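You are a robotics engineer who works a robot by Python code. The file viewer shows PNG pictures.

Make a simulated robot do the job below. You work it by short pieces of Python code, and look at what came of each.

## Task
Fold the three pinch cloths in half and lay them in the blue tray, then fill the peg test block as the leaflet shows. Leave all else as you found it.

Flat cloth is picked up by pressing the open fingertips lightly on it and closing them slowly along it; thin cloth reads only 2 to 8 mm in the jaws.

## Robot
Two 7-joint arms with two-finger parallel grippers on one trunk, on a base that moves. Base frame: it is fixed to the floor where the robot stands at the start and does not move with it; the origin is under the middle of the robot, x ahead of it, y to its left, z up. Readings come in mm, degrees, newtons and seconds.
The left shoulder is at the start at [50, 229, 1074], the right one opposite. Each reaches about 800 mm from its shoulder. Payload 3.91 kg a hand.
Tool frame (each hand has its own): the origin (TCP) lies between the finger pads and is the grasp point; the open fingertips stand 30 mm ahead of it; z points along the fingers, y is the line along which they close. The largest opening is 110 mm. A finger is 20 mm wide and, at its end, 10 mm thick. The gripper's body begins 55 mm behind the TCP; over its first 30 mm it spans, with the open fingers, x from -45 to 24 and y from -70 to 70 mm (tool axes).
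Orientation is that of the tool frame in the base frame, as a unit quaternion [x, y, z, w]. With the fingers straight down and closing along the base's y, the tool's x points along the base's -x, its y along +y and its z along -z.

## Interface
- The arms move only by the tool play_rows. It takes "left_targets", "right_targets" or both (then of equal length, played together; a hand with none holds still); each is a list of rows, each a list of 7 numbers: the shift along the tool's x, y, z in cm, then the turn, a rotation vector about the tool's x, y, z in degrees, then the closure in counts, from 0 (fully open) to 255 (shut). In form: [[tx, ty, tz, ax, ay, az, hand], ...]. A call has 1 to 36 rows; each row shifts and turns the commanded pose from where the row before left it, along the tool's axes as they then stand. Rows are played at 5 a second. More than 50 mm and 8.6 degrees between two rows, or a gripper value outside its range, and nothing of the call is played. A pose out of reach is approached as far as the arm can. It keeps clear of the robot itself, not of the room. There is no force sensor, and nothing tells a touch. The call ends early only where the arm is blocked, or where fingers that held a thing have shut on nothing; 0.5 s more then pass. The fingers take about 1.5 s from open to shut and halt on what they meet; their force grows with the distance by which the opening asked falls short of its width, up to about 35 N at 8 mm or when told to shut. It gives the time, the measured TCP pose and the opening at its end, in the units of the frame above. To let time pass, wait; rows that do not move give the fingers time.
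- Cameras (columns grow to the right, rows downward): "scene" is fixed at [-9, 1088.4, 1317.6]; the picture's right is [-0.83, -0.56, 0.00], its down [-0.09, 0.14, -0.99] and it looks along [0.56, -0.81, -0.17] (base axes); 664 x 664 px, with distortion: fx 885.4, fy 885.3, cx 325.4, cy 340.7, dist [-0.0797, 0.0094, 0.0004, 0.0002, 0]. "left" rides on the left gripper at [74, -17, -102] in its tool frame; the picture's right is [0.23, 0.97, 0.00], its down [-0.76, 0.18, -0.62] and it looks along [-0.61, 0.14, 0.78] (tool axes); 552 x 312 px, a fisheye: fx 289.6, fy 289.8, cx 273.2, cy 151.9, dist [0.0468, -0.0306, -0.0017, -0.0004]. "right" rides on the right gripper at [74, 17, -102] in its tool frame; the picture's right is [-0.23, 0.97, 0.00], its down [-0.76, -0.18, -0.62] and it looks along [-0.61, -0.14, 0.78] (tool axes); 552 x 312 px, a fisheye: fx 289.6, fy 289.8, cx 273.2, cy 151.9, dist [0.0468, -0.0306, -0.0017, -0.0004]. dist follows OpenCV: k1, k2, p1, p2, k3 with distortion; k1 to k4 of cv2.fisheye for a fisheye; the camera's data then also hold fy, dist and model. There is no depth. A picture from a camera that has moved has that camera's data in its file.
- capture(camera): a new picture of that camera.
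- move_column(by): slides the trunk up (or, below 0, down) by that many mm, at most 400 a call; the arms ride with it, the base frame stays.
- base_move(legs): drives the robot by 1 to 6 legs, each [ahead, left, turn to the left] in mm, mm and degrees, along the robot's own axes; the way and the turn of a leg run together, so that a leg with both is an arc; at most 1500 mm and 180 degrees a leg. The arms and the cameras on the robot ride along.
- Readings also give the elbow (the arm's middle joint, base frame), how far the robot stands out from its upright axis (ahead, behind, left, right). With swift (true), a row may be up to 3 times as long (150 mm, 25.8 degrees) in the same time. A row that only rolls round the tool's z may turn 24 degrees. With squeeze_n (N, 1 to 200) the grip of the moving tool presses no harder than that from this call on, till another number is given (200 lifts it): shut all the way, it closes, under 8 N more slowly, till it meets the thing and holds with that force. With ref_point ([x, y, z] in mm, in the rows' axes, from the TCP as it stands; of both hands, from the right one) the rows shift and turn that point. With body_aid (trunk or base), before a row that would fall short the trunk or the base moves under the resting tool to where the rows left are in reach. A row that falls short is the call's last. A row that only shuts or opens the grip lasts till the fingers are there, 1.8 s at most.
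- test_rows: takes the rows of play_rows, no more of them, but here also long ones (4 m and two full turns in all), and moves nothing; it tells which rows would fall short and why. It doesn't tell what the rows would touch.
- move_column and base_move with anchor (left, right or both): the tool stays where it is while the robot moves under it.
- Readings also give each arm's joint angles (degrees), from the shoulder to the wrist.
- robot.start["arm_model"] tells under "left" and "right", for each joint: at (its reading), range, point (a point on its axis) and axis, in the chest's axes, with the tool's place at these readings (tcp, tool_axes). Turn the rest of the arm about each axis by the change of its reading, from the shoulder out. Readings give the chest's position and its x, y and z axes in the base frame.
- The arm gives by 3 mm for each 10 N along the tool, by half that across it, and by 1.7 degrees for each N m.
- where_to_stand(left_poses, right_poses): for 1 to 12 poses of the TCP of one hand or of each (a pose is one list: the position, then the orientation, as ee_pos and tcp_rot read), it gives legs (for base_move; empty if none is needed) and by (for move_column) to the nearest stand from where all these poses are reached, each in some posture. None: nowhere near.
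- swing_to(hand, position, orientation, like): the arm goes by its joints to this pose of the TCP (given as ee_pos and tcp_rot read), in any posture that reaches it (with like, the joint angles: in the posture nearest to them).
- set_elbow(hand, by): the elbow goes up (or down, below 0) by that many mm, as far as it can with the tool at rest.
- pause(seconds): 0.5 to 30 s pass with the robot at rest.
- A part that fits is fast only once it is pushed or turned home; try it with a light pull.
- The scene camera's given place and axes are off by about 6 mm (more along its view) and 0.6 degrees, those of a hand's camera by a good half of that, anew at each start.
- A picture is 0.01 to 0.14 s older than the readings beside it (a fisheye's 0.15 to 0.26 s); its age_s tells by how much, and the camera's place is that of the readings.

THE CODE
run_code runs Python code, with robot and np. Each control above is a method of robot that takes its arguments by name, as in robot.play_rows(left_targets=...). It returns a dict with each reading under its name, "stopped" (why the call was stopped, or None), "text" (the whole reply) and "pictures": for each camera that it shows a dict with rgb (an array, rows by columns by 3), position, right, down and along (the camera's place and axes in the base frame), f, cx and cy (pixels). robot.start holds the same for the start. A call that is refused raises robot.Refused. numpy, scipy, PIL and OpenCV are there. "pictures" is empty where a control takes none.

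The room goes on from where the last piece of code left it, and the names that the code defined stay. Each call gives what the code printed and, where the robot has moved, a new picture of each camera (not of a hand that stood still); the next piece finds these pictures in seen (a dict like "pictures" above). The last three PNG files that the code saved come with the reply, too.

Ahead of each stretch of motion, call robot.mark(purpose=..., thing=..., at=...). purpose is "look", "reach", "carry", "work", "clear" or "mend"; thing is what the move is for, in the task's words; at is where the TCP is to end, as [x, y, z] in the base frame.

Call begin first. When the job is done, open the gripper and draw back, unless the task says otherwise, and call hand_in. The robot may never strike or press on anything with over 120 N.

Request:
begin()

```text
The code runs in /workdir/runs/start0.
clock: 0.0
left_ee_pos: [366.0, 406.9, 1036.7]
left_tcp_rot: [-0.001, 1.0, -0.004, 0.001]
left_finger_gap: 110.0
left_joint angles: [-4.1, 117.5, 13.2, 107.3, 119.1, -89.2, 21.5]
left_elbow: [80.1, 501.9, 1220.0]
right_ee_pos: [354.9, -218.7, 1049.2]
right_tcp_rot: [-0.004, 1.0, -0.001, 0.0]
right_finger_gap: 110.0
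right_joint angles: [130.7, 55.1, -104.6, 118.4, -60.9, 96.4, -118.6]
right_elbow: [199.9, -472.1, 1197.2]
trunk travel left (down, up): [-294.0, 209.0]
robot x, y, heading: [-0.8, 2.4, 0.1]
stands out: [410.0, 300.0, 570.0, 540.0]
chest position: [0.1, 0.0, 1074.4]
chest axes: [[1.0, 0.0, 0.0], [0.0, 1.0, 0.0], [0.0, 0.0, 1.0]]
at 0 s; pictures: scene, right, left
```

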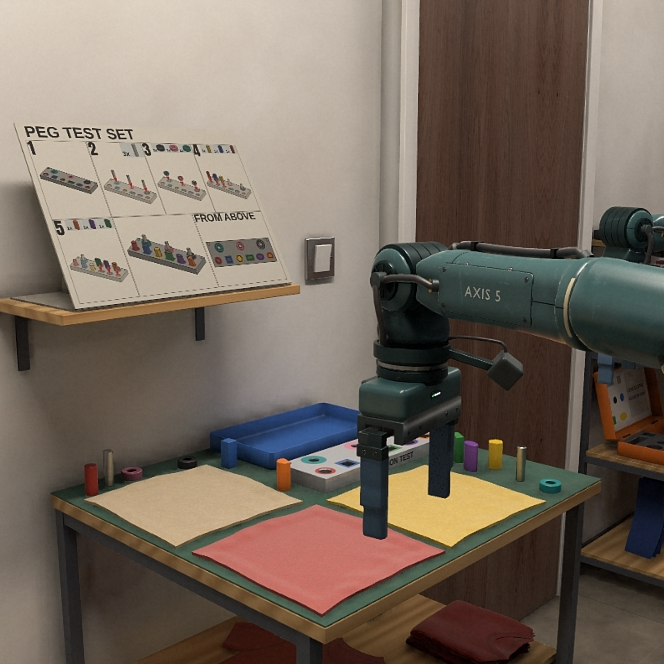

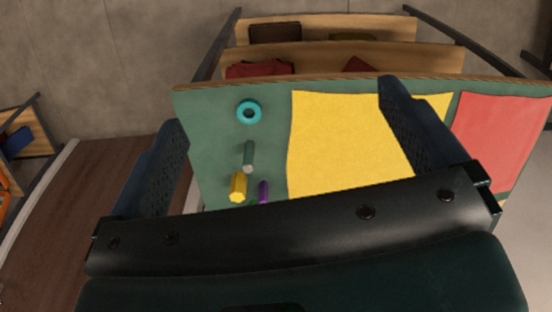

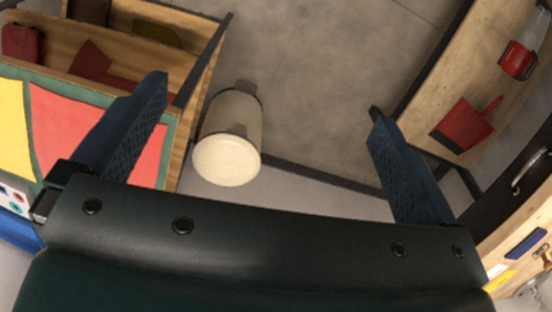

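```python
import numpy as np, cv2
from PIL import Image
print(robot.start.keys())
for k,v in robot.start['pictures'].items():
    print(k, {a:(b if a!='rgb' else b.shape) for a,b in v.items()})
print(robot.start['arm_model'])
print(robot.start['text'])
sc=robot.start['pictures']['scene']['rgb']
def crop(img,x0,y0,x1,y1,s,name):
    im=Image.fromarray(img[y0:y1,x0:x1]).resize((int((x1-x0)*s),int((y1-y0)*s)),Image.BICUBIC); im.save(name)
crop(sc,0,110,310,320,4,'leaf.png')
crop(sc,40,380,340,620,4,'t1.png')
crop(sc,280,380,620,620,4,'t2.png')
```

```text
dict_keys(['stopped', 'text', 'clock', 'left_ee_pos', 'left_tcp_rot', 'left_finger_gap', 'left_joint angles', 'left_elbow', 'right_ee_pos', 'right_tcp_rot', 'right_finger_gap', 'right_joint angles', 'right_elbow', 'trunk travel left (down, up)', 'robot x, y, heading', 'stands out', 'chest position', 'chest axes', 'pictures', 'arm_model'])
scene {'position': array([  -9. , 1088.4, 1317.6]), 'right': array([-0.8259, -0.5639,  0.    ]), 'down': array([-0.0943,  0.1382, -0.9859]), 'along': array([ 0.5559, -0.8142, -0.1673]), 'f': 885.4, 'cx': 325.4, 'cy': 340.7, 'fy': 885.3, 'dist': array([-0.0797,  0.0094,  0.0004,  0.0002,  0.    ]), 'model': 'radial', 'age_s': 0.028, 'rgb': (664, 664, 3)}
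right {'position': array([ 281.5, -201.4, 1150.7]), 'right': array([ 0.2194,  0.9756, -0.0031]), 'down': array([ 0.7627, -0.1695,  0.6242]), 'along': array([ 0.6085, -0.1394, -0.7813]), 'f': 289.6, 'cx': 273.2, 'cy': 151.9, 'fy': 289.8, 'dist': array([ 0.0468, -0.0306, -0.0017, -0.0004]), 'model': 'fisheye', 'age_s': 0.242, 'rgb': (312, 552, 3)}
left {'position': array([ 292.4,  390.5, 1138.8]), 'right': array([-0.2282,  0.9735, -0.01  ]), 'down': array([0.7598, 0.1845, 0.6234]), 'along': array([ 0.6088,  0.1346, -0.7818]), 'f': 289.6, 'cx': 273.2, 'cy': 151.9, 'fy': 289.8, 'dist': array([ 0.0468, -0.0306, -0.0017, -0.0004]), 'model': 'fisheye', 'age_s': 0.215, 'rgb': (312, 552, 3)}
{'left': {'at': [-4.08, 117.55, 13.24, 107.29, 119.1, -89.18, 21.48], 'range': [[-66.0, 170.0], [-23.0, 147.0], [-147.0, 147.0], [2.0, 144.0], [-164.0, 164.0], [-115.0, 115.0], [-172.0, 172.0]], 'point': [[50.0, 164.6, 0.0], [50.0, 229.0, 0.0], [53.1, 311.5, 42.9], [79.9, 501.7, 145.7], [175.8, 483.0, 154.3], [365.7, 408.6, 152.4], [365.8, 408.2, 97.4]], 'axis': [[0.0, -1.0, 0.0], [0.9975, 0.0, -0.0711], [-0.0329, -0.8866, -0.4613], [0.1672, 0.4502, -0.8771], [-0.9311, 0.3647, 0.0097], [-0.3647, -0.9311, 0.0071], [-0.0016, 0.0082, 1.0]], 'slides': [False, False, False, False, False, False, False], 'tcp': [366.0, 407.1, -37.6], 'tool_axes': [[-1.0, -0.0016, -0.0016], [-0.0016, 1.0, -0.0082], [0.0016, -0.0082, -1.0]]}, 'right': {'at': [130.74, 55.11, -104.64, 118.38, -60.93, 96.41, -118.59], 'range': [[-66.0, 170.0], [-23.0, 147.0], [-147.0, 147.0], [2.0, 144.0], [-164.0, 164.0], [-115.0, 115.0], [-172.0, 172.0]], 'point': [[50.0, -164.6, 0.0], [50.0, -229.0, 0.0], [90.3, -305.3, 34.7], [199.7, -472.2, 122.3], [259.5, -397.2, 142.5], [355.0, -218.3, 164.8], [355.0, -218.4, 109.8]], 'axis': [[0.0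, -1.0, 0.0], [0.6526, 0.0, -0.7577], [0.4335, -0.8202, 0.3733], [-0.4743, 0.1445, 0.8684], [0.4681, 0.8768, 0.1097], [-0.8821, 0.471, -0.0007], [-0.0003, -0.0019, -1.0]], 'slides': [False, False, False, False, False, False, False], 'tcp': [355.0, -218.7, -25.2], 'tool_axes': [[-1.0, -0.0085, 0.0003], [-0.0085, 1.0, -0.0019], [-0.0003, -0.0019, -1.0]]}}
clock: 0.0
left_ee_pos: [366.0, 406.9, 1036.7]
left_tcp_rot: [-0.001, 1.0, -0.004, 0.001]
left_finger_gap: 110.0
left_joint angles: [-4.1, 117.5, 13.2, 107.3, 119.1, -89.2, 21.5]
left_elbow: [80.1, 501.9, 1220.0]
right_ee_pos: [354.9, -218.7, 1049.2]
right_tcp_rot: [-0.004, 1.0, -0.001, 0.0]
right_finger_gap: 110.0
right_joint angles: [130.7, 55.1, -104.6, 118.4, -60.9, 96.4, -118.6]
right_elbow: [199.9, -472.1, 1197.2]
trunk travel left (down, up): [-294.0, 209.0]
robot x, y, heading: [-0.8, 2.4, 0.1]
stands out: [410.0, 300.0, 570.0, 540.0]
chest position: [0.1, 0.0, 1074.4]
chest axes: [[1.0, 0.0, 0.0], [0.0, 1.0, 0.0], [0.0, 0.0, 1.0]]
at 0 s; pictures: leaf.png, t1.png, t2.png
```

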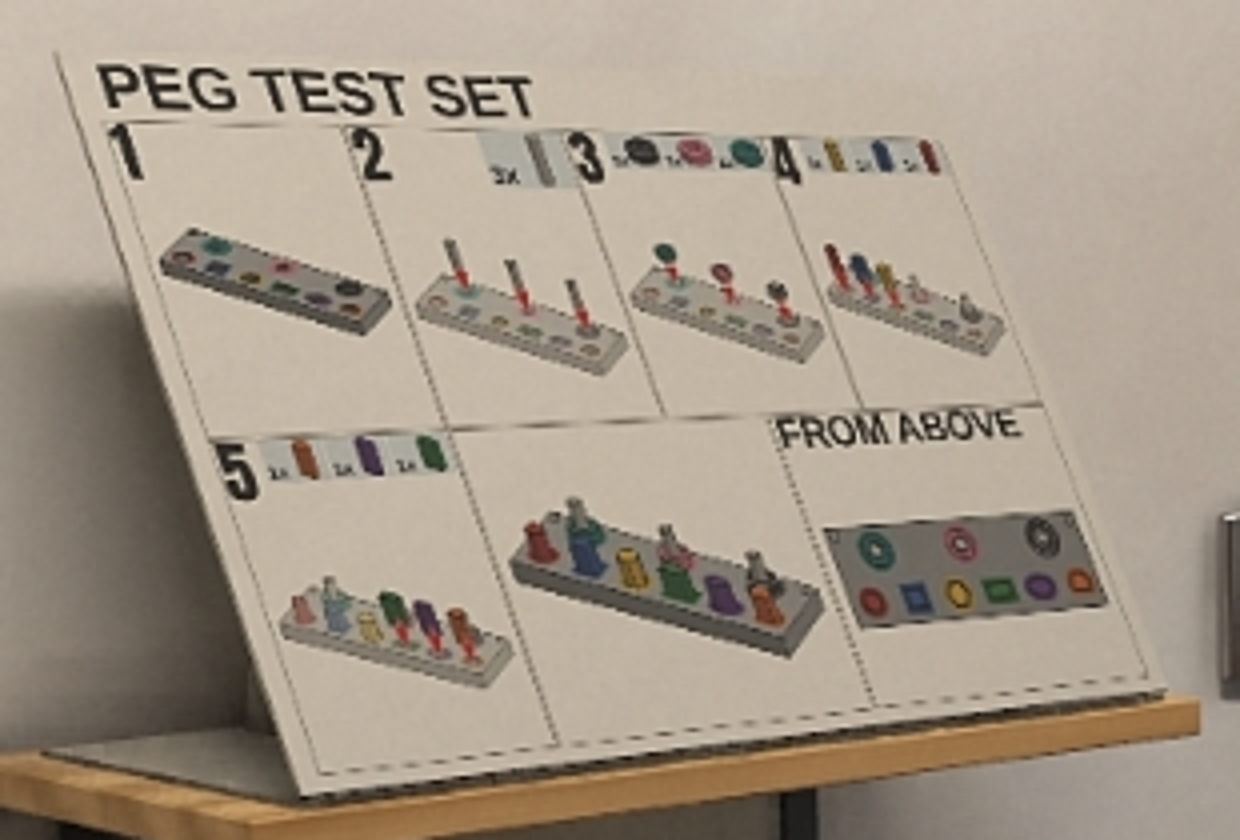

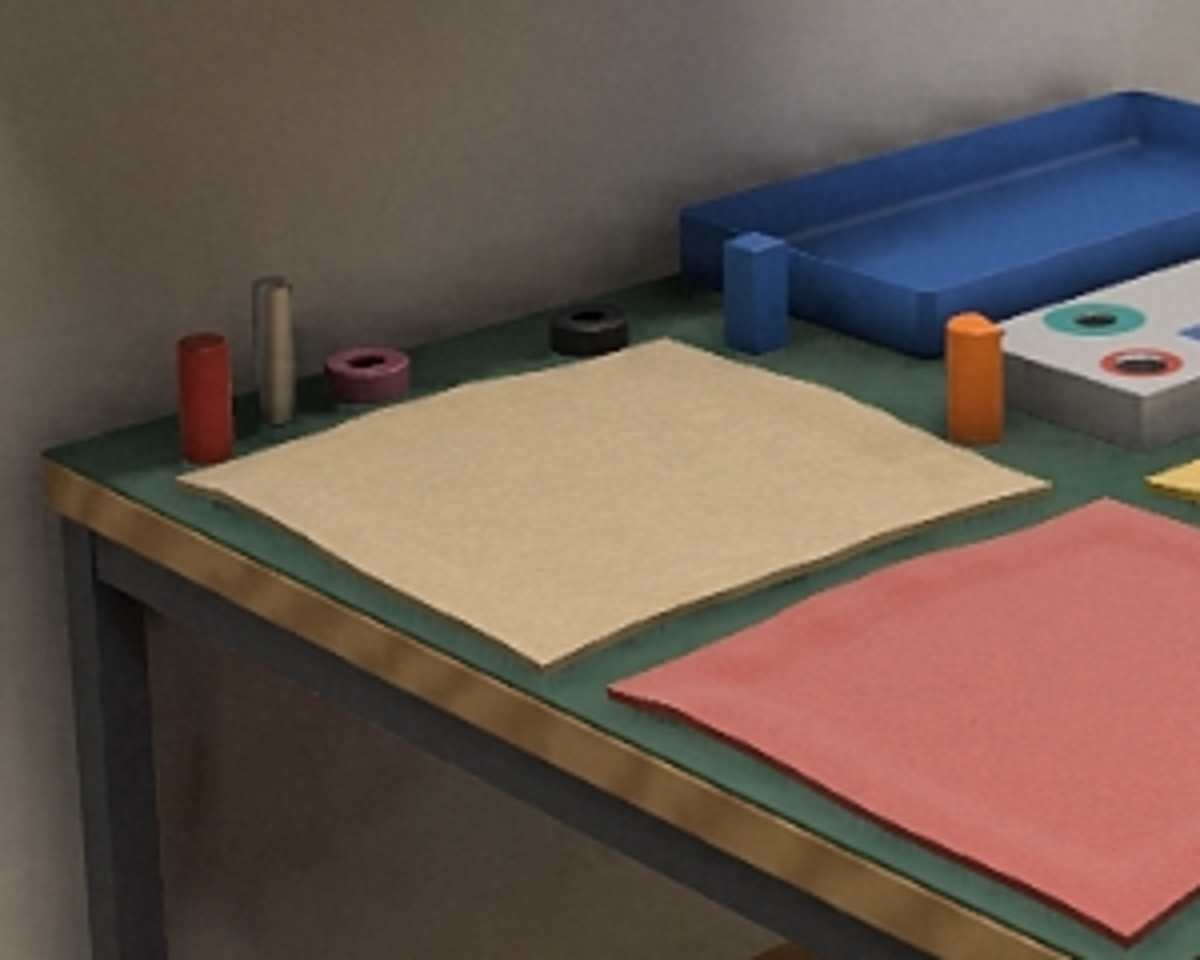

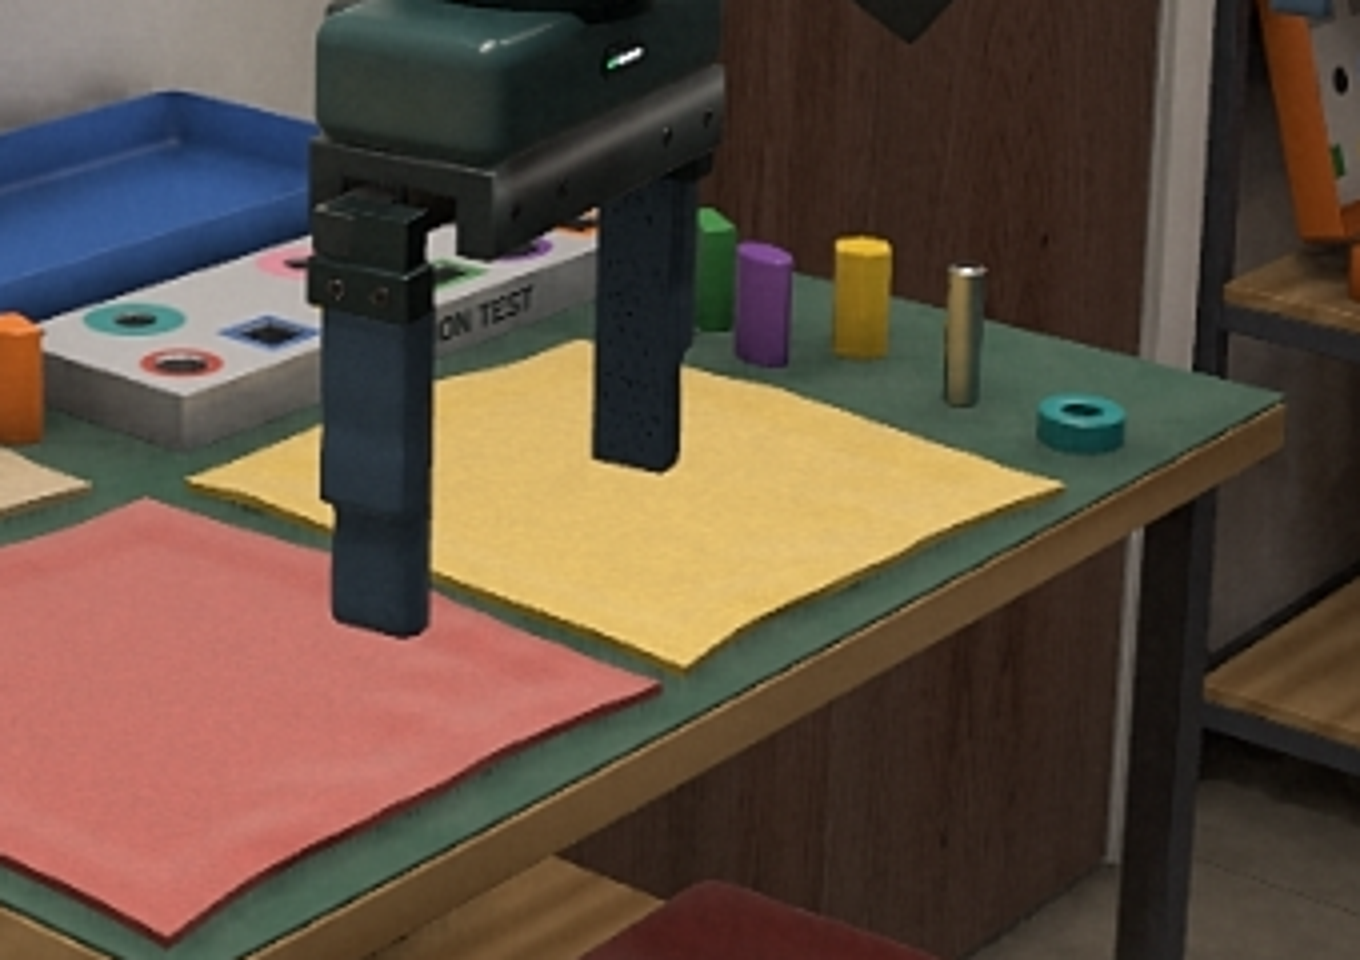

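```python
from scipy.spatial.transform import Rotation as Rot
def camR(c): return np.stack([c['right'],c['down'],c['along']],1)
def K(c): return np.array([[c['f'],0,c['cx']],[0,c.get('fy',c['f']),c['cy']],[0,0,1.]])
def ray(c,uv):
    p=np.array(uv,float).reshape(-1,1,2)
    if c['model']=='fisheye':
        q=p.reshape(-1,2); x=(q[:,0]-c['cx'])/c['f']; y=(q[:,1]-c['cy'])/c['fy']
        td=np.hypot(x,y); t=td.copy(); k=c['dist']
        for i in range(20):
            f=t*(1+k[0]*t**2+k[1]*t**4+k[2]*t**6+k[3]*t**8)-td
            df=1+3*k[0]*t**2+5*k[1]*t**4+7*k[2]*t**6+9*k[3]*t**8
            t=t-f/df
        s=np.sin(t)/np.maximum(td,1e-9)
        d=np.stack([x*s,y*s,np.cos(t)],1)
    else:
        n=cv2.undistortPoints(p,K(c),np.array(c['dist'])).reshape(-1,2)
        d=np.c_[n,np.ones(len(n))]
    d=d@camR(c).T; d/=np.linalg.norm(d,axis=1)[:,None]
    return d if np.ndim(uv)>1 else d[0]
def proj(c,P):
    P=np.array(P,float); one=P.ndim==1
    q=(P.reshape(-1,3)-c['position'])@np.linalg.inv(camR(c)).T
    if c['model']=='fisheye':
        r=np.hypot(q[:,0],q[:,1]); t=np.arctan2(r,q[:,2]); k=c['dist']
        td=t*(1+k[0]*t**2+k[1]*t**4+k[2]*t**6+k[3]*t**8)
        s=td/np.maximum(r,1e-9)
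        uv=np.stack([c['f']*q[:,0]*s+c['cx'],c['fy']*q[:,1]*s+c['cy']],1)
    else:
        uv=cv2.projectPoints(q.reshape(-1,1,3),np.zeros(3),np.zeros(3),K(c),np.array(c['dist']))[0].reshape(-1,2)
    return uv[0] if one else uv
def onz(c,uv,z):
    d=ray(c,uv); t=(z-c['position'][2])/d[...,2]
    return c['position']+d*np.asarray(t)[...,None]
def tri(obs):
    A=np.zeros((3,3));b=np.zeros(3)
    for c,uv in obs:
        d=ray(c,uv);M=np.eye(3)-np.outer(d,d);A+=M;b+=M@c['position']
    P=np.linalg.solve(A,b)
    return P,[np.round(proj(c,P)-np.array(uv),1) for c,uv in obs]
def zoom(img,x0,y0,x1,y1,s,name,grid=10,gamma=1.0):
    a=img[y0:y1,x0:x1]
    if gamma!=1: a=(255*(a/255.)**gamma).astype(np.uint8)
    a=np.ascontiguousarray(cv2.resize(a,None,fx=s,fy=s,interpolation=cv2.INTER_CUBIC))
    if grid:
        for x in range((x0//grid+1)*grid,x1,grid):
            X=int((x-x0+.5)*s); cv2.line(a,(X,0),(X,8),(255,255,0),1)
            if (x//grid)%2==0: cv2.putText(a,str(x),(X-12,22),0,0.4,(255,255,0),1)
        for y in range((y0//grid+1)*grid,y1,grid):
            Y=int((y-y0+.5)*s); cv2.line(a,(0,Y),(8,Y),(255,255,0),1)
            if (y//grid)%2==0: cv2.putText(a,str(y),(10,Y+4),0,0.4,(255,255,0),1)
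    Image.fromarray(a).save(name)
np.set_printoptions(suppress=True,precision=2,linewidth=150)
S0=robot.start['pictures']
zoom(S0['right']['rgb'],150,50,552,230,4,'a.png')
zoom(S0['left']['rgb'],0,30,280,270,4,'b.png')
```

```text
at 0 s; pictures: a.png, b.png
```

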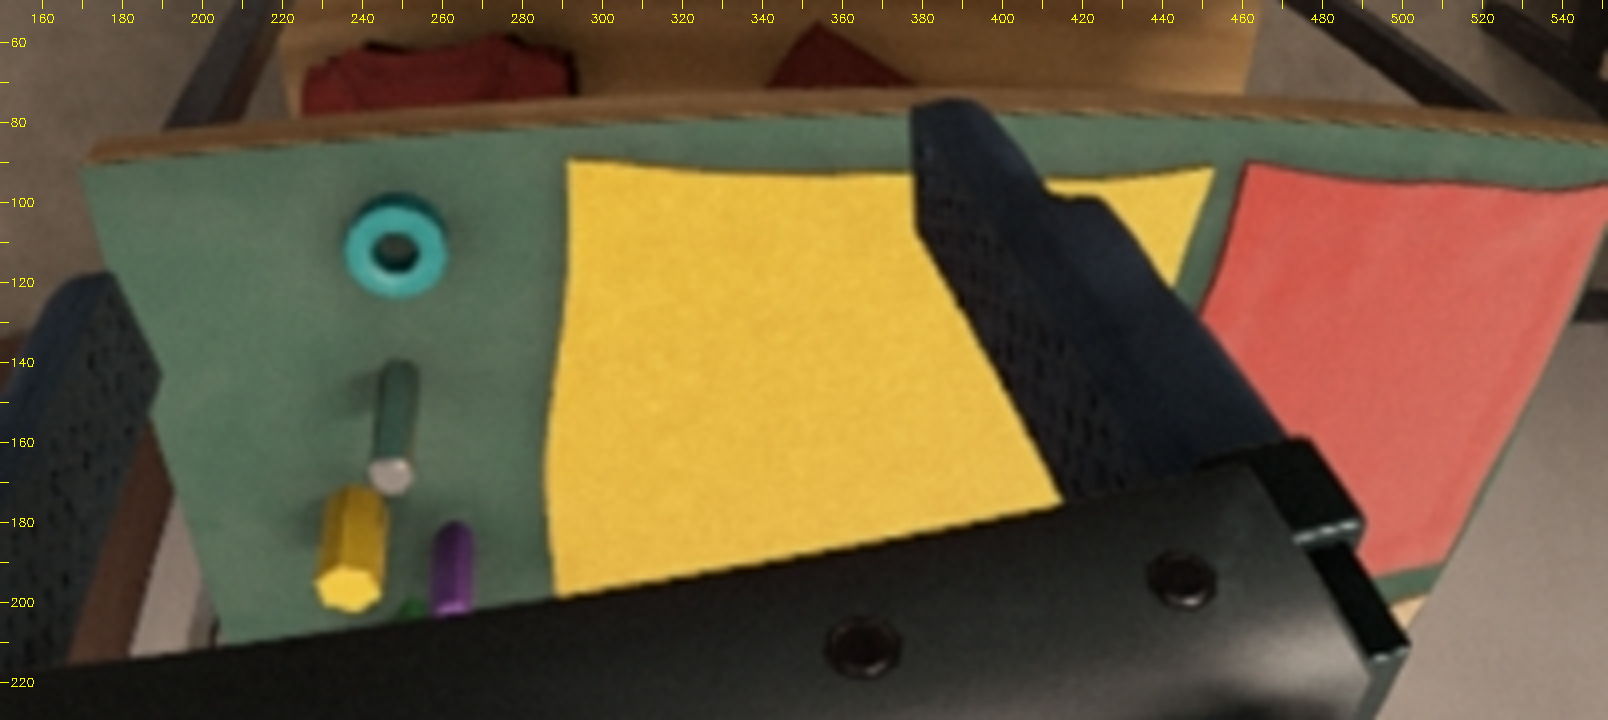

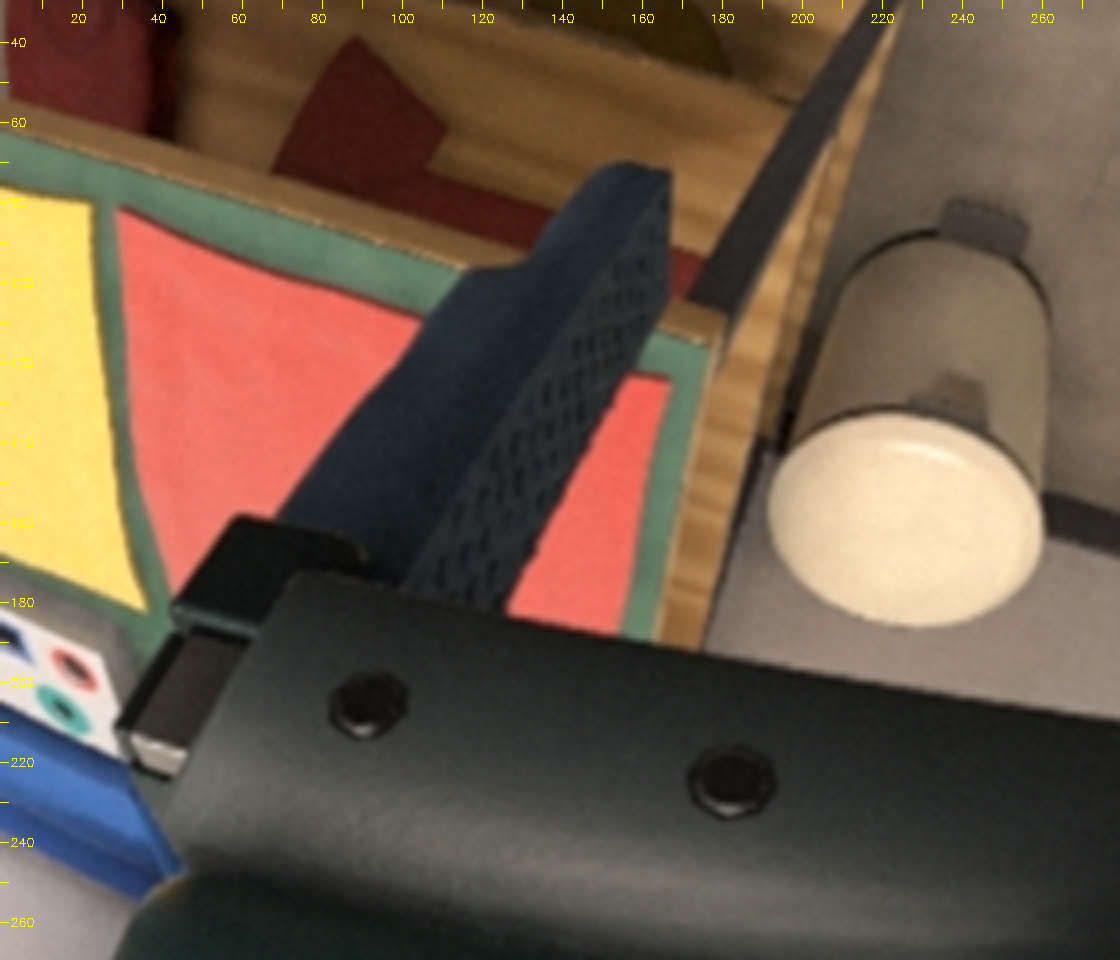

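```python
s,r,l=S0['scene'],S0['right'],S0['left']
for n,o in dict(redNR=[(s,(444.6,551)),(r,(461.3,89.5)),(l,(28.5,80.5))],
 yNL=[(s,(450.8,546.3)),(r,(453,91.3)),(l,(22.5,80))],
 yNR=[(s,(545.3,500.5)),(r,(291.3,89.3))],
 redNL=[(s,(321.5,613.8)),(l,(167,124.3))],
 yFL=[(s,(326.3,499.5)),(l,(36.5,182.5))],
 tabR=[(s,(600.3,479)),(r,(170,91))],
 teal=[(s,(549.8,482)),(r,(248.3,112.5))],
 pin=[(s,(521.3,447)),(r,(247,168.3))],
 yel=[(s,(495,440.5)),(r,(236.7,196.5))],
 redhole=[(s,(324.8,470.3)),(l,(18,197))],
 tealhole=[(s,(313,459.5)),(l,(15.5,207))],
 ).items():
    print(n,*tri(o))
```

```text
redNR [502.03  37.39 811.87] [array([3.4, 9. ]), array([3. , 5.7]), array([-3.9,  1.1])]
yNL [501.77  21.84 812.96] [array([2.4, 9.3]), array([3.1, 5.3]), array([-4.5,  0.9])]
yNR [ 449.12 -214.49  829.37] [array([4.2, 2.5]), array([2.1, 5.7])]
redNL [531.22 295.7  826.59] [array([4.6, 3.5]), array([0.3, 5. ])]
yFL [715.61  15.22 843.18] [array([3.5, 4.7]), array([-0.4,  4.6])]
tabR [ 409.4  -362.91  833.41] [array([2.4, 0.9]), array([1.4, 3. ])]
teal [ 463.76 -272.84  840.73] [array([4.1, 2.6]), array([2.1, 5.8])]
pin [ 520.34 -287.01  884.9 ] [array([4.6, 4.3]), array([2.3, 7.9])]
yel [ 581.5  -320.79  875.64] [array([5.1, 5.7]), array([2.2, 8.8])]
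redhole [762.1  -48.47 862.56] [array([3.2, 5.6]), array([-0.8,  4.8])]
tealhole [809.71 -82.64 862.34] [array([3. , 6.1]), array([-1. ,  4.9])]
at 0 s; pictures: none, as the robot has not moved
```

```python
def Tpose(st,h): return np.array(st[h+'_ee_pos'],float),Rot.from_quat(st[h+'_tcp_rot'])
st=robot.start
pL,RL=Tpose(st,'left'); pR,RR=Tpose(st,'right')
a=s['rgb'].copy()
pts=np.array([[x,y,30] for x in(-10,10) for y in(-65,-55,55,65)],float)
print(np.c_[pts,proj(s,pL+RL.apply(pts)),proj(l,pL+RL.apply(pts)),proj(r,pR+RR.apply(pts))])
zoom(s['rgb'],340,380,480,560,6,'a.png')
zoom(S0['left']['rgb'],100,50,480,230,4,'b.png',gamma=0.7)
zoom(S0['right']['rgb'],80,50,480,230,4,'c.png',gamma=0.7)
```

```text
[[-10.   -65.    30.   429.28 508.69 152.5  101.31 169.51 145.05]
 [-10.   -55.    30.   424.53 511.76 169.84 104.29 184.28 141.88]
 [-10.    55.    30.   365.69 549.63 361.73 141.59 376.72 104.65]
 [-10.    65.    30.   359.66 553.49 376.51 144.78 394.14 101.67]
 [ 10.   -65.    30.   447.46 512.72 152.88  67.56 154.95 117.33]
 [ 10.   -55.    30.   442.82 515.86 171.38  70.46 170.26 113.36]
 [ 10.    55.    30.   385.3  554.78 375.66 113.09 375.15  70.69]
 [ 10.    65.    30.   379.39 558.76 390.99 117.08 393.75  67.78]]
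at 0 s; pictures: a.png, b.png, c.png
```

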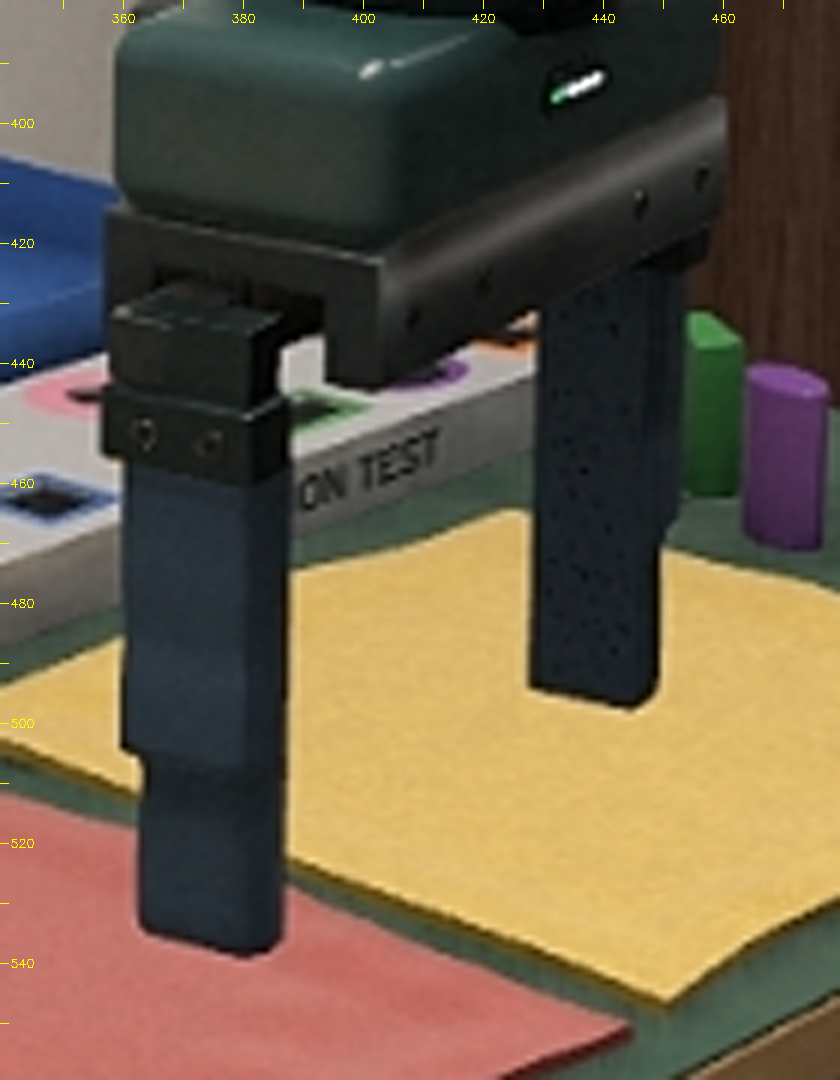

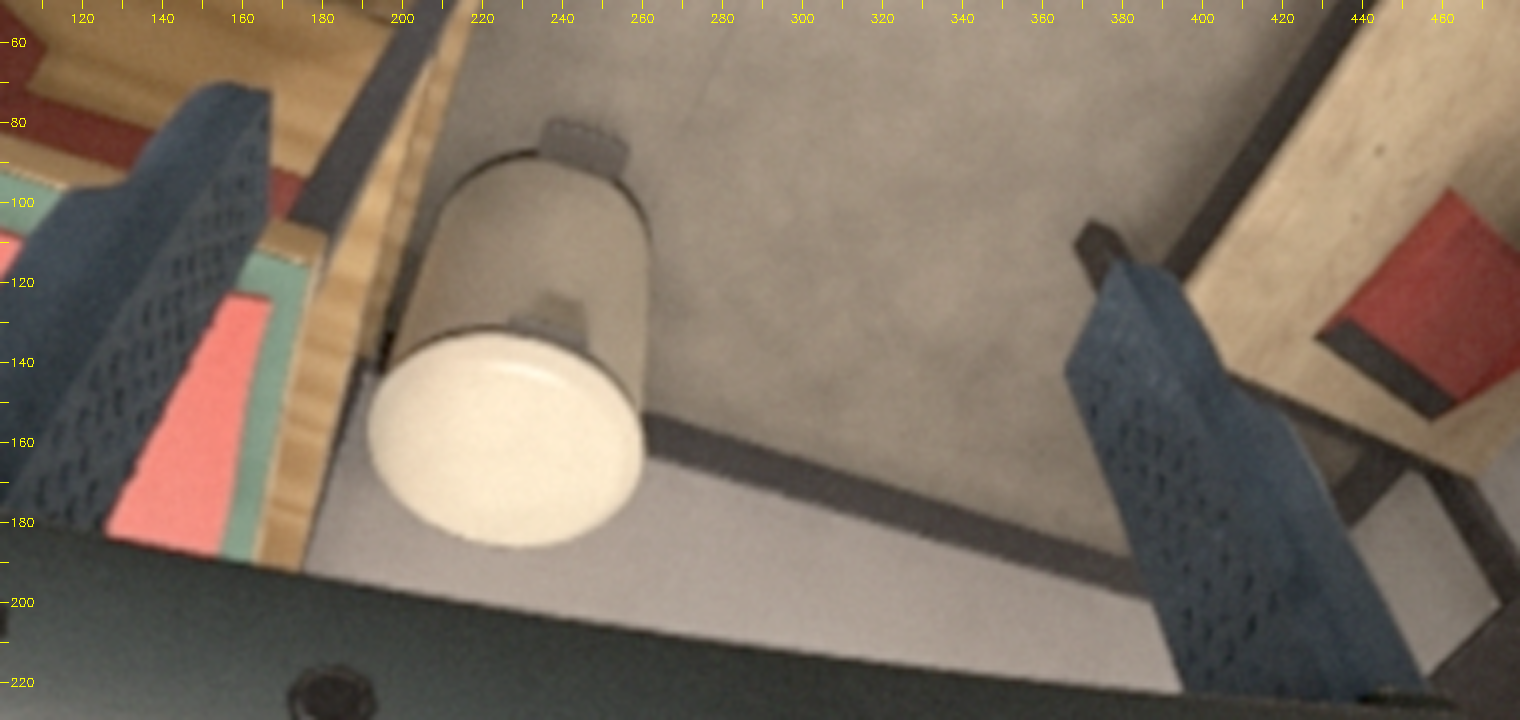

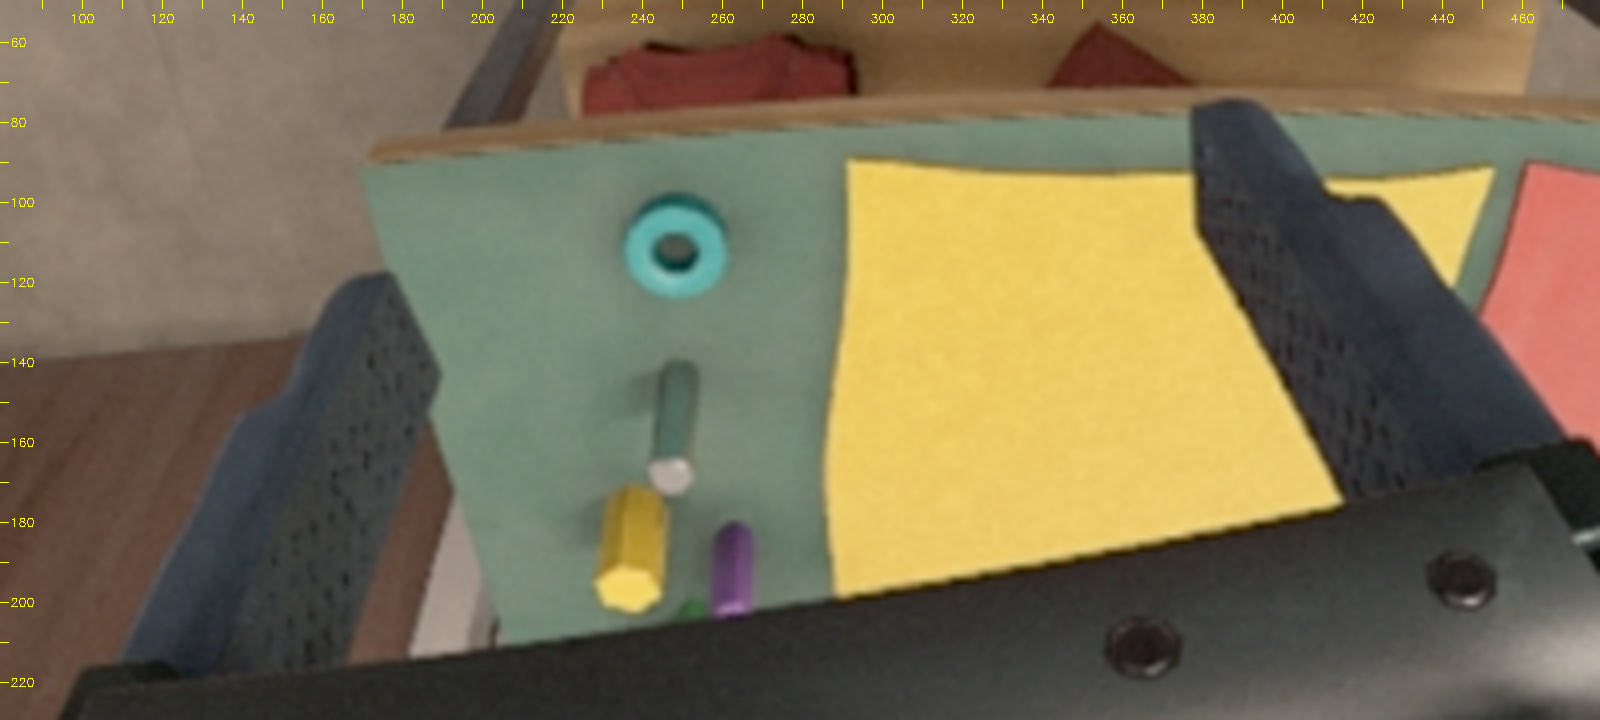

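```python
from scipy.optimize import least_squares
CAL={'scene':np.zeros(6),'left':np.zeros(6),'right':np.zeros(6)}
def orth(M):
    U,_,V=np.linalg.svd(M); return U@V
def corr(c,name,x=None):
    x=CAL[name] if x is None else x
    M=orth(camR(c)); d=dict(c)
    d['position']=np.array(c['position'])+M@x[:3]
    M2=M@Rot.from_rotvec(np.radians(x[3:6])).as_matrix()
    d['right'],d['down'],d['along']=M2[:,0],M2[:,1],M2[:,2]
    return d
OBS=[] # (camname, cam, uv, pointname or array, sigma)
def add(n,o,sig=0.7):
    for nm,c,uv in o: OBS.append((nm,c,np.array(uv,float),n,sig))
sS=lambda u,v:('scene',s,(u,v)); sR=lambda u,v:('right',r,(u,v)); sL=lambda u,v:('left',l,(u,v))
add('redNR',[sS(444.6,551),sR(461.3,89.5),sL(28.5,80.5)])
add('yNL',[sS(450.8,546.3),sR(453,91.3),sL(22.5,80)])
add('yNR',[sS(545.3,500.5),sR(291.3,89.3)])
add('redNL',[sS(321.5,613.8),sL(167,124.3)])
add('yFL',[sS(326.3,499.5),sL(36.5,182.5)])
add('tabR',[sS(600.3,479),sR(170,91)])
add('teal',[sS(549.8,482),sR(248.3,112.5)])
add('pin',[sS(521.3,447),sR(247,168.3)])
add('yel',[sS(495,440.5),sR(236.7,196.5)])
add('redhole',[sS(324.8,470.3),sL(18,197)])
add('tealhole',[sS(313,459.5),sL(15.5,207)])
F=lambda p,R,x,y:p+R.apply([x,y,30])
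add(F(pL,RL,-10,-55),[sS(427.7,494.3)],3); add(F(pL,RL,10,-55),[sS(445.5,498.3)],3)
add(F(pL,RL,-10,65),[sS(362.5,535)],3); add(F(pL,RL,10,65),[sS(382,539.5)],3)
for (x,y),uv in {(10,-55):(167.3,72.3),(-10,-55):(166.5,104),(-10,55):(365.7,143),(10,55):(379,114)}.items(): add(F(pL,RL,x,y),[sL(*uv)],1)
for (x,y),uv in {(10,-55):(177.5,117.5),(-10,-55):(190,143.5),(-10,55):(378.7,108),(10,55):(377.3,76)}.items(): add(F(pR,RR,x,y),[sR(*uv)],1)
PTS={}
def BA(samez=(),verbose=True):
    names=sorted({o[3] for o in OBS if isinstance(o[3],str)})
    P0=[tri([(corr(o[1],o[0]),o[2]) for o in OBS if isinstance(o[3],str) and o[3]==n])[0] for n in names]
    x0=np.r_[CAL['scene'],CAL['left'],CAL['right'],np.ravel(P0)]
    def f(x):
        cal={'scene':x[:6],'left':x[6:12],'right':x[12:18]}; P=dict(zip(names,x[18:].reshape(-1,3)))
        res=[];cache={}
        for nm,c,uv,n,sg in OBS:
            if id(c) not in cache: cache[id(c)]=corr(c,nm,cal[nm])
            res+=list((proj(cache[id(c)],P[n] if isinstance(n,str) else n)-uv)/sg)
        res+=list(x[:6]/[5,5,8,.6,.6,.6])+list(x[6:12]/[3,3,4,.35,.35,.35])+list(x[12:18]/[3,3,4,.35,.35,.35])
        for g in samez:
            z=np.array([P[n][2] for n in g]); res+=list((z-z.mean())/1.0)
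        return np.array(res)
    o=least_squares(f,x0); x=o.x
    CAL.update(scene=x[:6],left=x[6:12],right=x[12:18]); PTS.update(zip(names,x[18:].reshape(-1,3)))
    if verbose:
        print(CAL, 'cost',o.cost); 
        for n in names: print(n,PTS[n])
        print(o.fun[:2*len(OBS)].round(1))
BA(samez=[['redNR','yNL','yNR','redNL','yFL'],['redhole','tealhole']])
```

```text
{'scene': array([-1.71, -0.84,  1.37, -1.33, -0.03, -0.33]), 'left': array([-0.6 , -1.2 ,  5.3 ,  0.05,  0.11,  0.44]), 'right': array([-2.75, -2.58, -4.39, -0.48,  0.02,  0.32])} cost 16.26319711666676
pin [ 533.3  -299.37  853.78]
redNL [542.17 289.05 797.67]
redNR [503.4   41.98 797.3 ]
redhole [798.52 -90.52 818.5 ]
tabR [ 418.74 -386.62  793.07]
teal [ 473.17 -283.51  807.32]
tealhole [ 847.33 -125.05  818.53]
yFL [750.09 -23.71 797.91]
yNL [503.22  25.81 797.85]
yNR [ 456.   -218.86  798.18]
yel [ 597.17 -335.88  844.06]
[ 1.  -0.3  0.3  0.9  0.7  0.  -0.3  0.3  0.1  0.2 -0.4 -0.4  0.   0.6 -0.1  0.2  0.6  0.3  0.1  0.8 -0.4 -0.1 -0.2 -0.5 -0.3 -0.1 -0.1 -0.2 -0.
 -0.  -0.  -0.  -0.2 -0.2 -0.1 -0.2  0.2  0.3  0.1  0.3 -0.  -0.1  0.1 -0.2 -0.  -0.  -0.  -0.1 -0.7 -0.6 -0.6 -0.5 -0.6 -0.4 -0.5 -0.1  0.3 -1.4
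 -0.   2.  -0.8 -0.1  0.3 -0.5 -0.4 -0.5  0.7  1.  -0.2 -0.2 -0.2 -0.9]
at 0 s; pictures: none, as the robot has not moved
```

```python
def topview(c,name,z,xr,yr,s,fn=None,grid=50,gamma=1.0):
    # up = +x, left = +y
    xs=np.arange(xr[1],xr[0],-1/s); ys=np.arange(yr[1],yr[0],-1/s)
    X,Y=np.meshgrid(xs,ys,indexing='ij')
    cc=corr(c,name) if name else c
    uv=proj(cc,np.c_[X.ravel(),Y.ravel(),np.full(X.size,z)]).reshape(X.shape+(2,)).astype(np.float32)
    im=cv2.remap(c['rgb'],uv[...,0],uv[...,1],cv2.INTER_CUBIC)
    if gamma!=1: im=(255*(im/255.)**gamma).astype(np.uint8)
    if fn:
        o=im.copy()
        for x in range(int(np.ceil(xr[0]/grid))*grid,int(xr[1]),grid):
            i=int(round((xr[1]-x)*s)); o[i,::6]=(255,255,255); cv2.putText(o,str(x),(2,i-2),0,0.4,(255,255,0),1)
        for y in range(int(np.ceil(yr[0]/grid))*grid,int(yr[1]),grid):
            j=min(int(round((yr[1]-y)*s)),o.shape[1]-1); o[::6,j]=(255,255,255); cv2.putText(o,str(y),(j+2,12),0,0.4,(255,255,0),1)
        Image.fromarray(o).save(fn)
    return im
topview(s,'scene',797,(380,1180),(-560,360),1.3,'a.png')
sc_=corr(s,'scene')
def z1(x,y): return (40+x/4-.5,380+y/4-.5)
def z2(x,y): return (280+x/4-.5,380+y/4-.5)
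for n,uv,z in [('tanNL',z1(545,664),798),('tanFL',z1(177,478),798),('tanFR',z1(667,338),798),('tanNR',z1(1051,483),798),
 ('redFL',z1(608,689),798),('redFR',z1(1107,498),798),('yFR',z2(582,339),798),('tabFL',z1(43,455),794),('tabNL',(325,629),794),
 ('redpeg top',z1(203,341),844),('redpeg bot',z1(208,457),794),('pinA top',z1(277,284),854),('pinA bot',z1(279,420),794),('pink',z1(367,359),807),('black',z1(589,315),807),('blue',z1(755,241),844),('blue bot',z1(755,345),794),('orange',z1(974,322),844),('orange bot',z1(975,437),794),
 ('green',z2(710,218),844),('purple',z2(765,252),844),('purple bot',z2(763,360),794),('tray NL bot',z1(930,358),794),('tray FL bot',z1(682,277),794),('trayNL top',z1(928,290),824),('trayFL top',z1(682,212),824),('trayFR top',z1(1130,92),824),('block NL bot',z1(1143,450),794),('block NL top',z1(1143,396),818.5)]:
    print(n,onz(sc_,uv,z))
```

```text
tanNL [821.68 246.81 798.  ]
tanFL [1066.9   202.98  798.  ]
tanFR [1023.66  -42.46  798.  ]
tanNR [779.11   1.38 798.  ]
redFL [789.4  249.23 798.  ]
redFR [751.49   1.72 798.  ]
yFR [ 702.02 -269.36  798.  ]
tabFL [1140.01  211.75  794.  ]
tabNL [522.73 310.83 794.  ]
redpeg top [1083.28  172.15  844.  ]
redpeg bot [1083.37  172.7   794.  ]
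pinA top [1091.95  123.71  854.  ]
pinA bot [1092.91  125.37  794.  ]
pink [1092.35   74.58  807.  ]
black [1055.6   -26.07  807.  ]
blue [989.86 -64.75 844.  ]
blue bot [992.99 -67.09 794.  ]
orange [842.77 -32.1  844.  ]
orange bot [841.84 -31.18 794.  ]
green [ 671.74 -333.84  844.  ]
purple [ 628.65 -301.08  844.  ]
purple bot [ 627.22 -300.6   794.  ]
tray NL bot [918.22 -99.04 794.  ]
tray FL bot [1085.76 -122.16  794.  ]
trayNL top [ 921.95 -102.76  824.  ]
trayFL top [1090.3  -128.23  824.  ]
trayFR top [1042.68 -435.81  824.  ]
block NL bot [775.96 -59.27 794.  ]
block NL top [774.63 -57.08 818.5 ]
at 0 s; pictures: a.png
```

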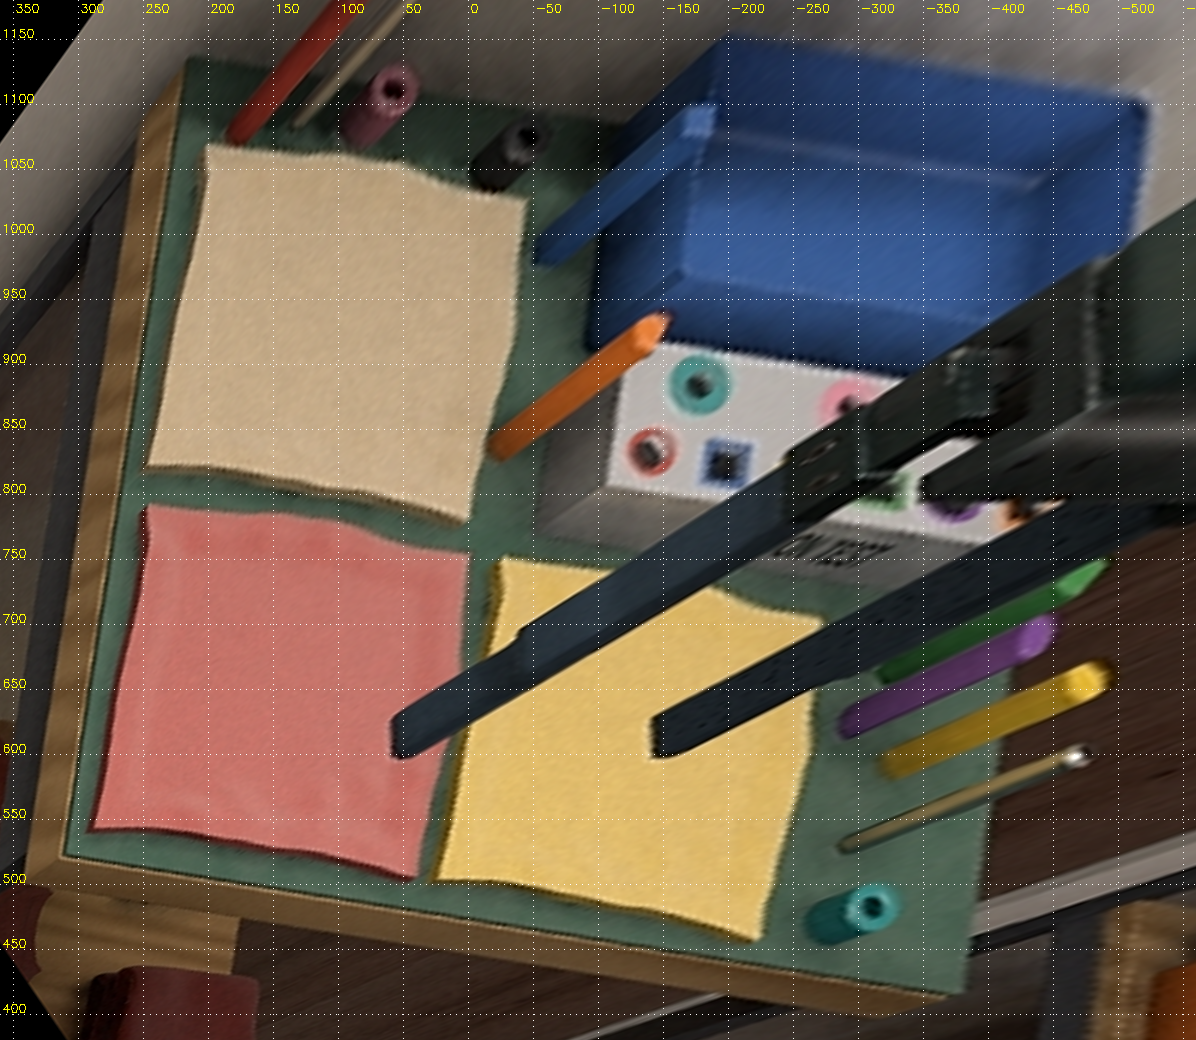

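```python
TH=np.radians(-8.8)
RT=Rot.from_euler('z',TH)
def T2B(p): return RT.apply(np.array(p,float))
def B2T(p): return RT.inv().apply(np.array(p,float))
RDOWN=Rot.from_quat([0,1,0,0])
def ori(yaw=0,tilt=0,roll=0):
    # table frame: yaw of heading, tilt of fingers toward the heading, roll about tool z
    return RT*Rot.from_euler('z',yaw,degrees=True)*Rot.from_euler('y',-tilt,degrees=True)*RDOWN*Rot.from_euler('z',roll,degrees=True)
def pose(p,R): return list(map(float,T2B(p)))+list(map(float,R.as_quat()))
for nm,p,R in [('redpeg',(1044,336,835),ori()),('redpeg45',(1044,336,835),ori(0,45)),('tray',(1010,-115,850),ori()),('tray45',(1010,-115,850),ori(0,45)),('teal',(856,6,860),ori()),('cloth',(730,240,830),ori()),('blue',(988,87,835),ori())]:
    for h in('left','right'):
        try:
            o=robot.where_to_stand(**{h+'_poses':[pose(p,R)]}); print(nm,h,o['text'].replace('\n',' | '))
        except Exception as e: print(nm,h,e)
def onu(c,uv,u):
    d=B2T(ray(c,uv)); o=B2T(c['position']); return o+d*(u-o[0])/d[0]
zoom(s['rgb'],0,230,350,400,4,'a.png')
```

```text
redpeg left legs: [[600.0, 675.0, 0.0], [0.0, 0.0, -90.0]] | by: 0.0
redpeg right legs: [[600.0, 675.0, 0.0], [0.0, 0.0, 15.0]] | by: 0.0
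redpeg45 left legs: [[225.0, 75.0, 0.0], [0.0, 0.0, -60.0]] | by: -100.0
redpeg45 right legs: [[450.0, 600.0, 0.0]] | by: -100.0
tray left legs: [[525.0, -750.0, 0.0]] | by: 0.0
tray right legs: [[525.0, -750.0, 0.0], [0.0, 0.0, 90.0]] | by: 0.0
tray45 left legs: [[150.0, -225.0, 0.0], [0.0, 0.0, -60.0]] | by: 0.0
tray45 right legs: [[225.0, 75.0, 0.0], [0.0, 0.0, 30.0]] | by: -100.0
teal left legs: [[150.0, -75.0, 0.0], [0.0, 0.0, -60.0]] | by: 0.0
teal right legs: [[225.0, 75.0, 0.0], [0.0, 0.0, 30.0]] | by: 0.0
cloth left legs: [[225.0, 75.0, 0.0], [0.0, 0.0, -15.0]] | by: 0.0
cloth right legs: [[225.0, 150.0, 0.0], [0.0, 0.0, 15.0]] | by: 0.0
blue left legs: [[225.0, 75.0, 0.0], [0.0, 0.0, -90.0]] | by: 0.0
blue right legs: [[225.0, 75.0, 0.0], [0.0, 0.0, 60.0]] | by: 0.0
at 0 s; pictures: scene, a.png
```

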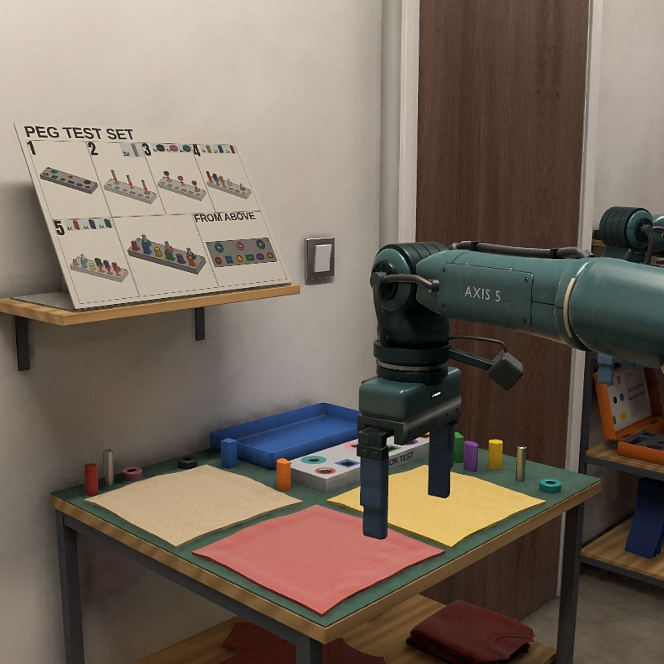

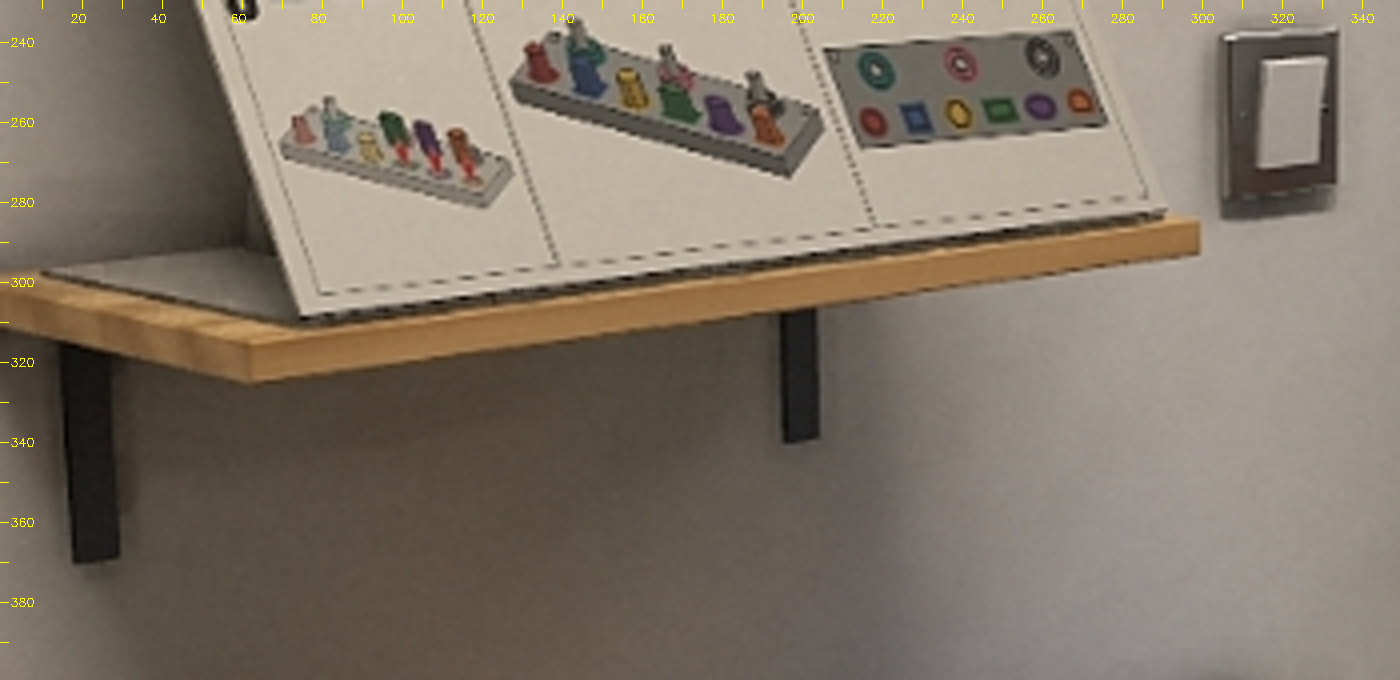

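```python
lc=corr(l,'left'); rc=corr(r,'right')
for uv in [(262,152),(300,163.5),(385,190)]: print('wall',B2T(onz(lc,uv,0)))
for uw in (1110,1140,1170,1200):
    print(uw,'brk1 bot',onu(sc_,(24,369),uw-10),'brk1 top',onu(sc_,(21,316),uw-10),'brk2 bot',onu(sc_,(199,339),uw-10),'switch',onu(sc_,(319,258),uw-5))
    pb=onu(sc_,(0,311.5),uw)
    print('   shelf under z',pb, 'front-left',B2T(onz(sc_,(62,325),pb[2])),'front-right',B2T(onz(sc_,(299.5,293),pb[2])))
for n in PTS: print(n,B2T(PTS[n]))
print('bin',B2T(onz(lc,(226,160),400)),B2T(onz(lc,(236,88),0)))
```

```text
wall [1093.41  709.05    0.  ]
wall [1091.48  918.17    0.  ]
wall [1092.81 1479.09    0.  ]
1110 brk1 bot [1100.    413.   1007.87] brk1 top [1100.   412.7 1092.8] brk2 bot [1100.     59.23 1008.08] switch [1105.   -268.16 1135.81]
   shelf under z [1110.    442.33 1102.19] front-left [ 933.19  437.57 1102.19] front-right [ 927.75  -32.13 1102.19]
1140 brk1 bot [1130.    397.42 1000.56] brk1 top [1130.    397.11 1087.49] brk2 bot [1130.     35.31 1000.77] switch [1135.   -299.67 1131.53]
   shelf under z [1140.    427.55 1097.14] front-left [ 959.06  422.69 1097.14] front-right [ 953.49  -58.   1097.14]
1170 brk1 bot [1160.    381.83  993.25] brk1 top [1160.    381.52 1082.18] brk2 bot [1160.     11.39  993.46] switch [1165.   -331.18 1127.25]
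   shelf under z [1170.    412.78 1092.09] front-left [ 984.92  407.8  1092.09] front-right [ 979.22  -83.87 1092.09]
1200 brk1 bot [1190.    366.25  985.93] brk1 top [1190.    365.93 1076.87] brk2 bot [1190.    -12.52  986.15] switch [1195.   -362.69 1122.97]
   shelf under z [1200.    398.   1087.04] front-left [1010.79  392.92 1087.04] front-right [1004.96 -109.73 1087.04]
pin [ 572.83 -214.26  853.78]
redNL [491.57 368.59 797.67]
redNR [491.05 118.5  797.3 ]
redhole [802.96  32.71 818.5 ]
tabR [ 472.96 -318.01  793.07]
teal [ 510.97 -207.78  807.32]
tealhole [856.49   6.05 818.53]
yFL [744.89  91.32 797.91]
yNL [493.35 102.49 797.85]
yNR [ 484.11 -146.53  798.18]
yel [ 641.53 -240.56  844.06]
bin [866.43 510.87 400.  ] [803.65 480.73   0.  ]
at 0 s; pictures: none, as the robot has not moved
```

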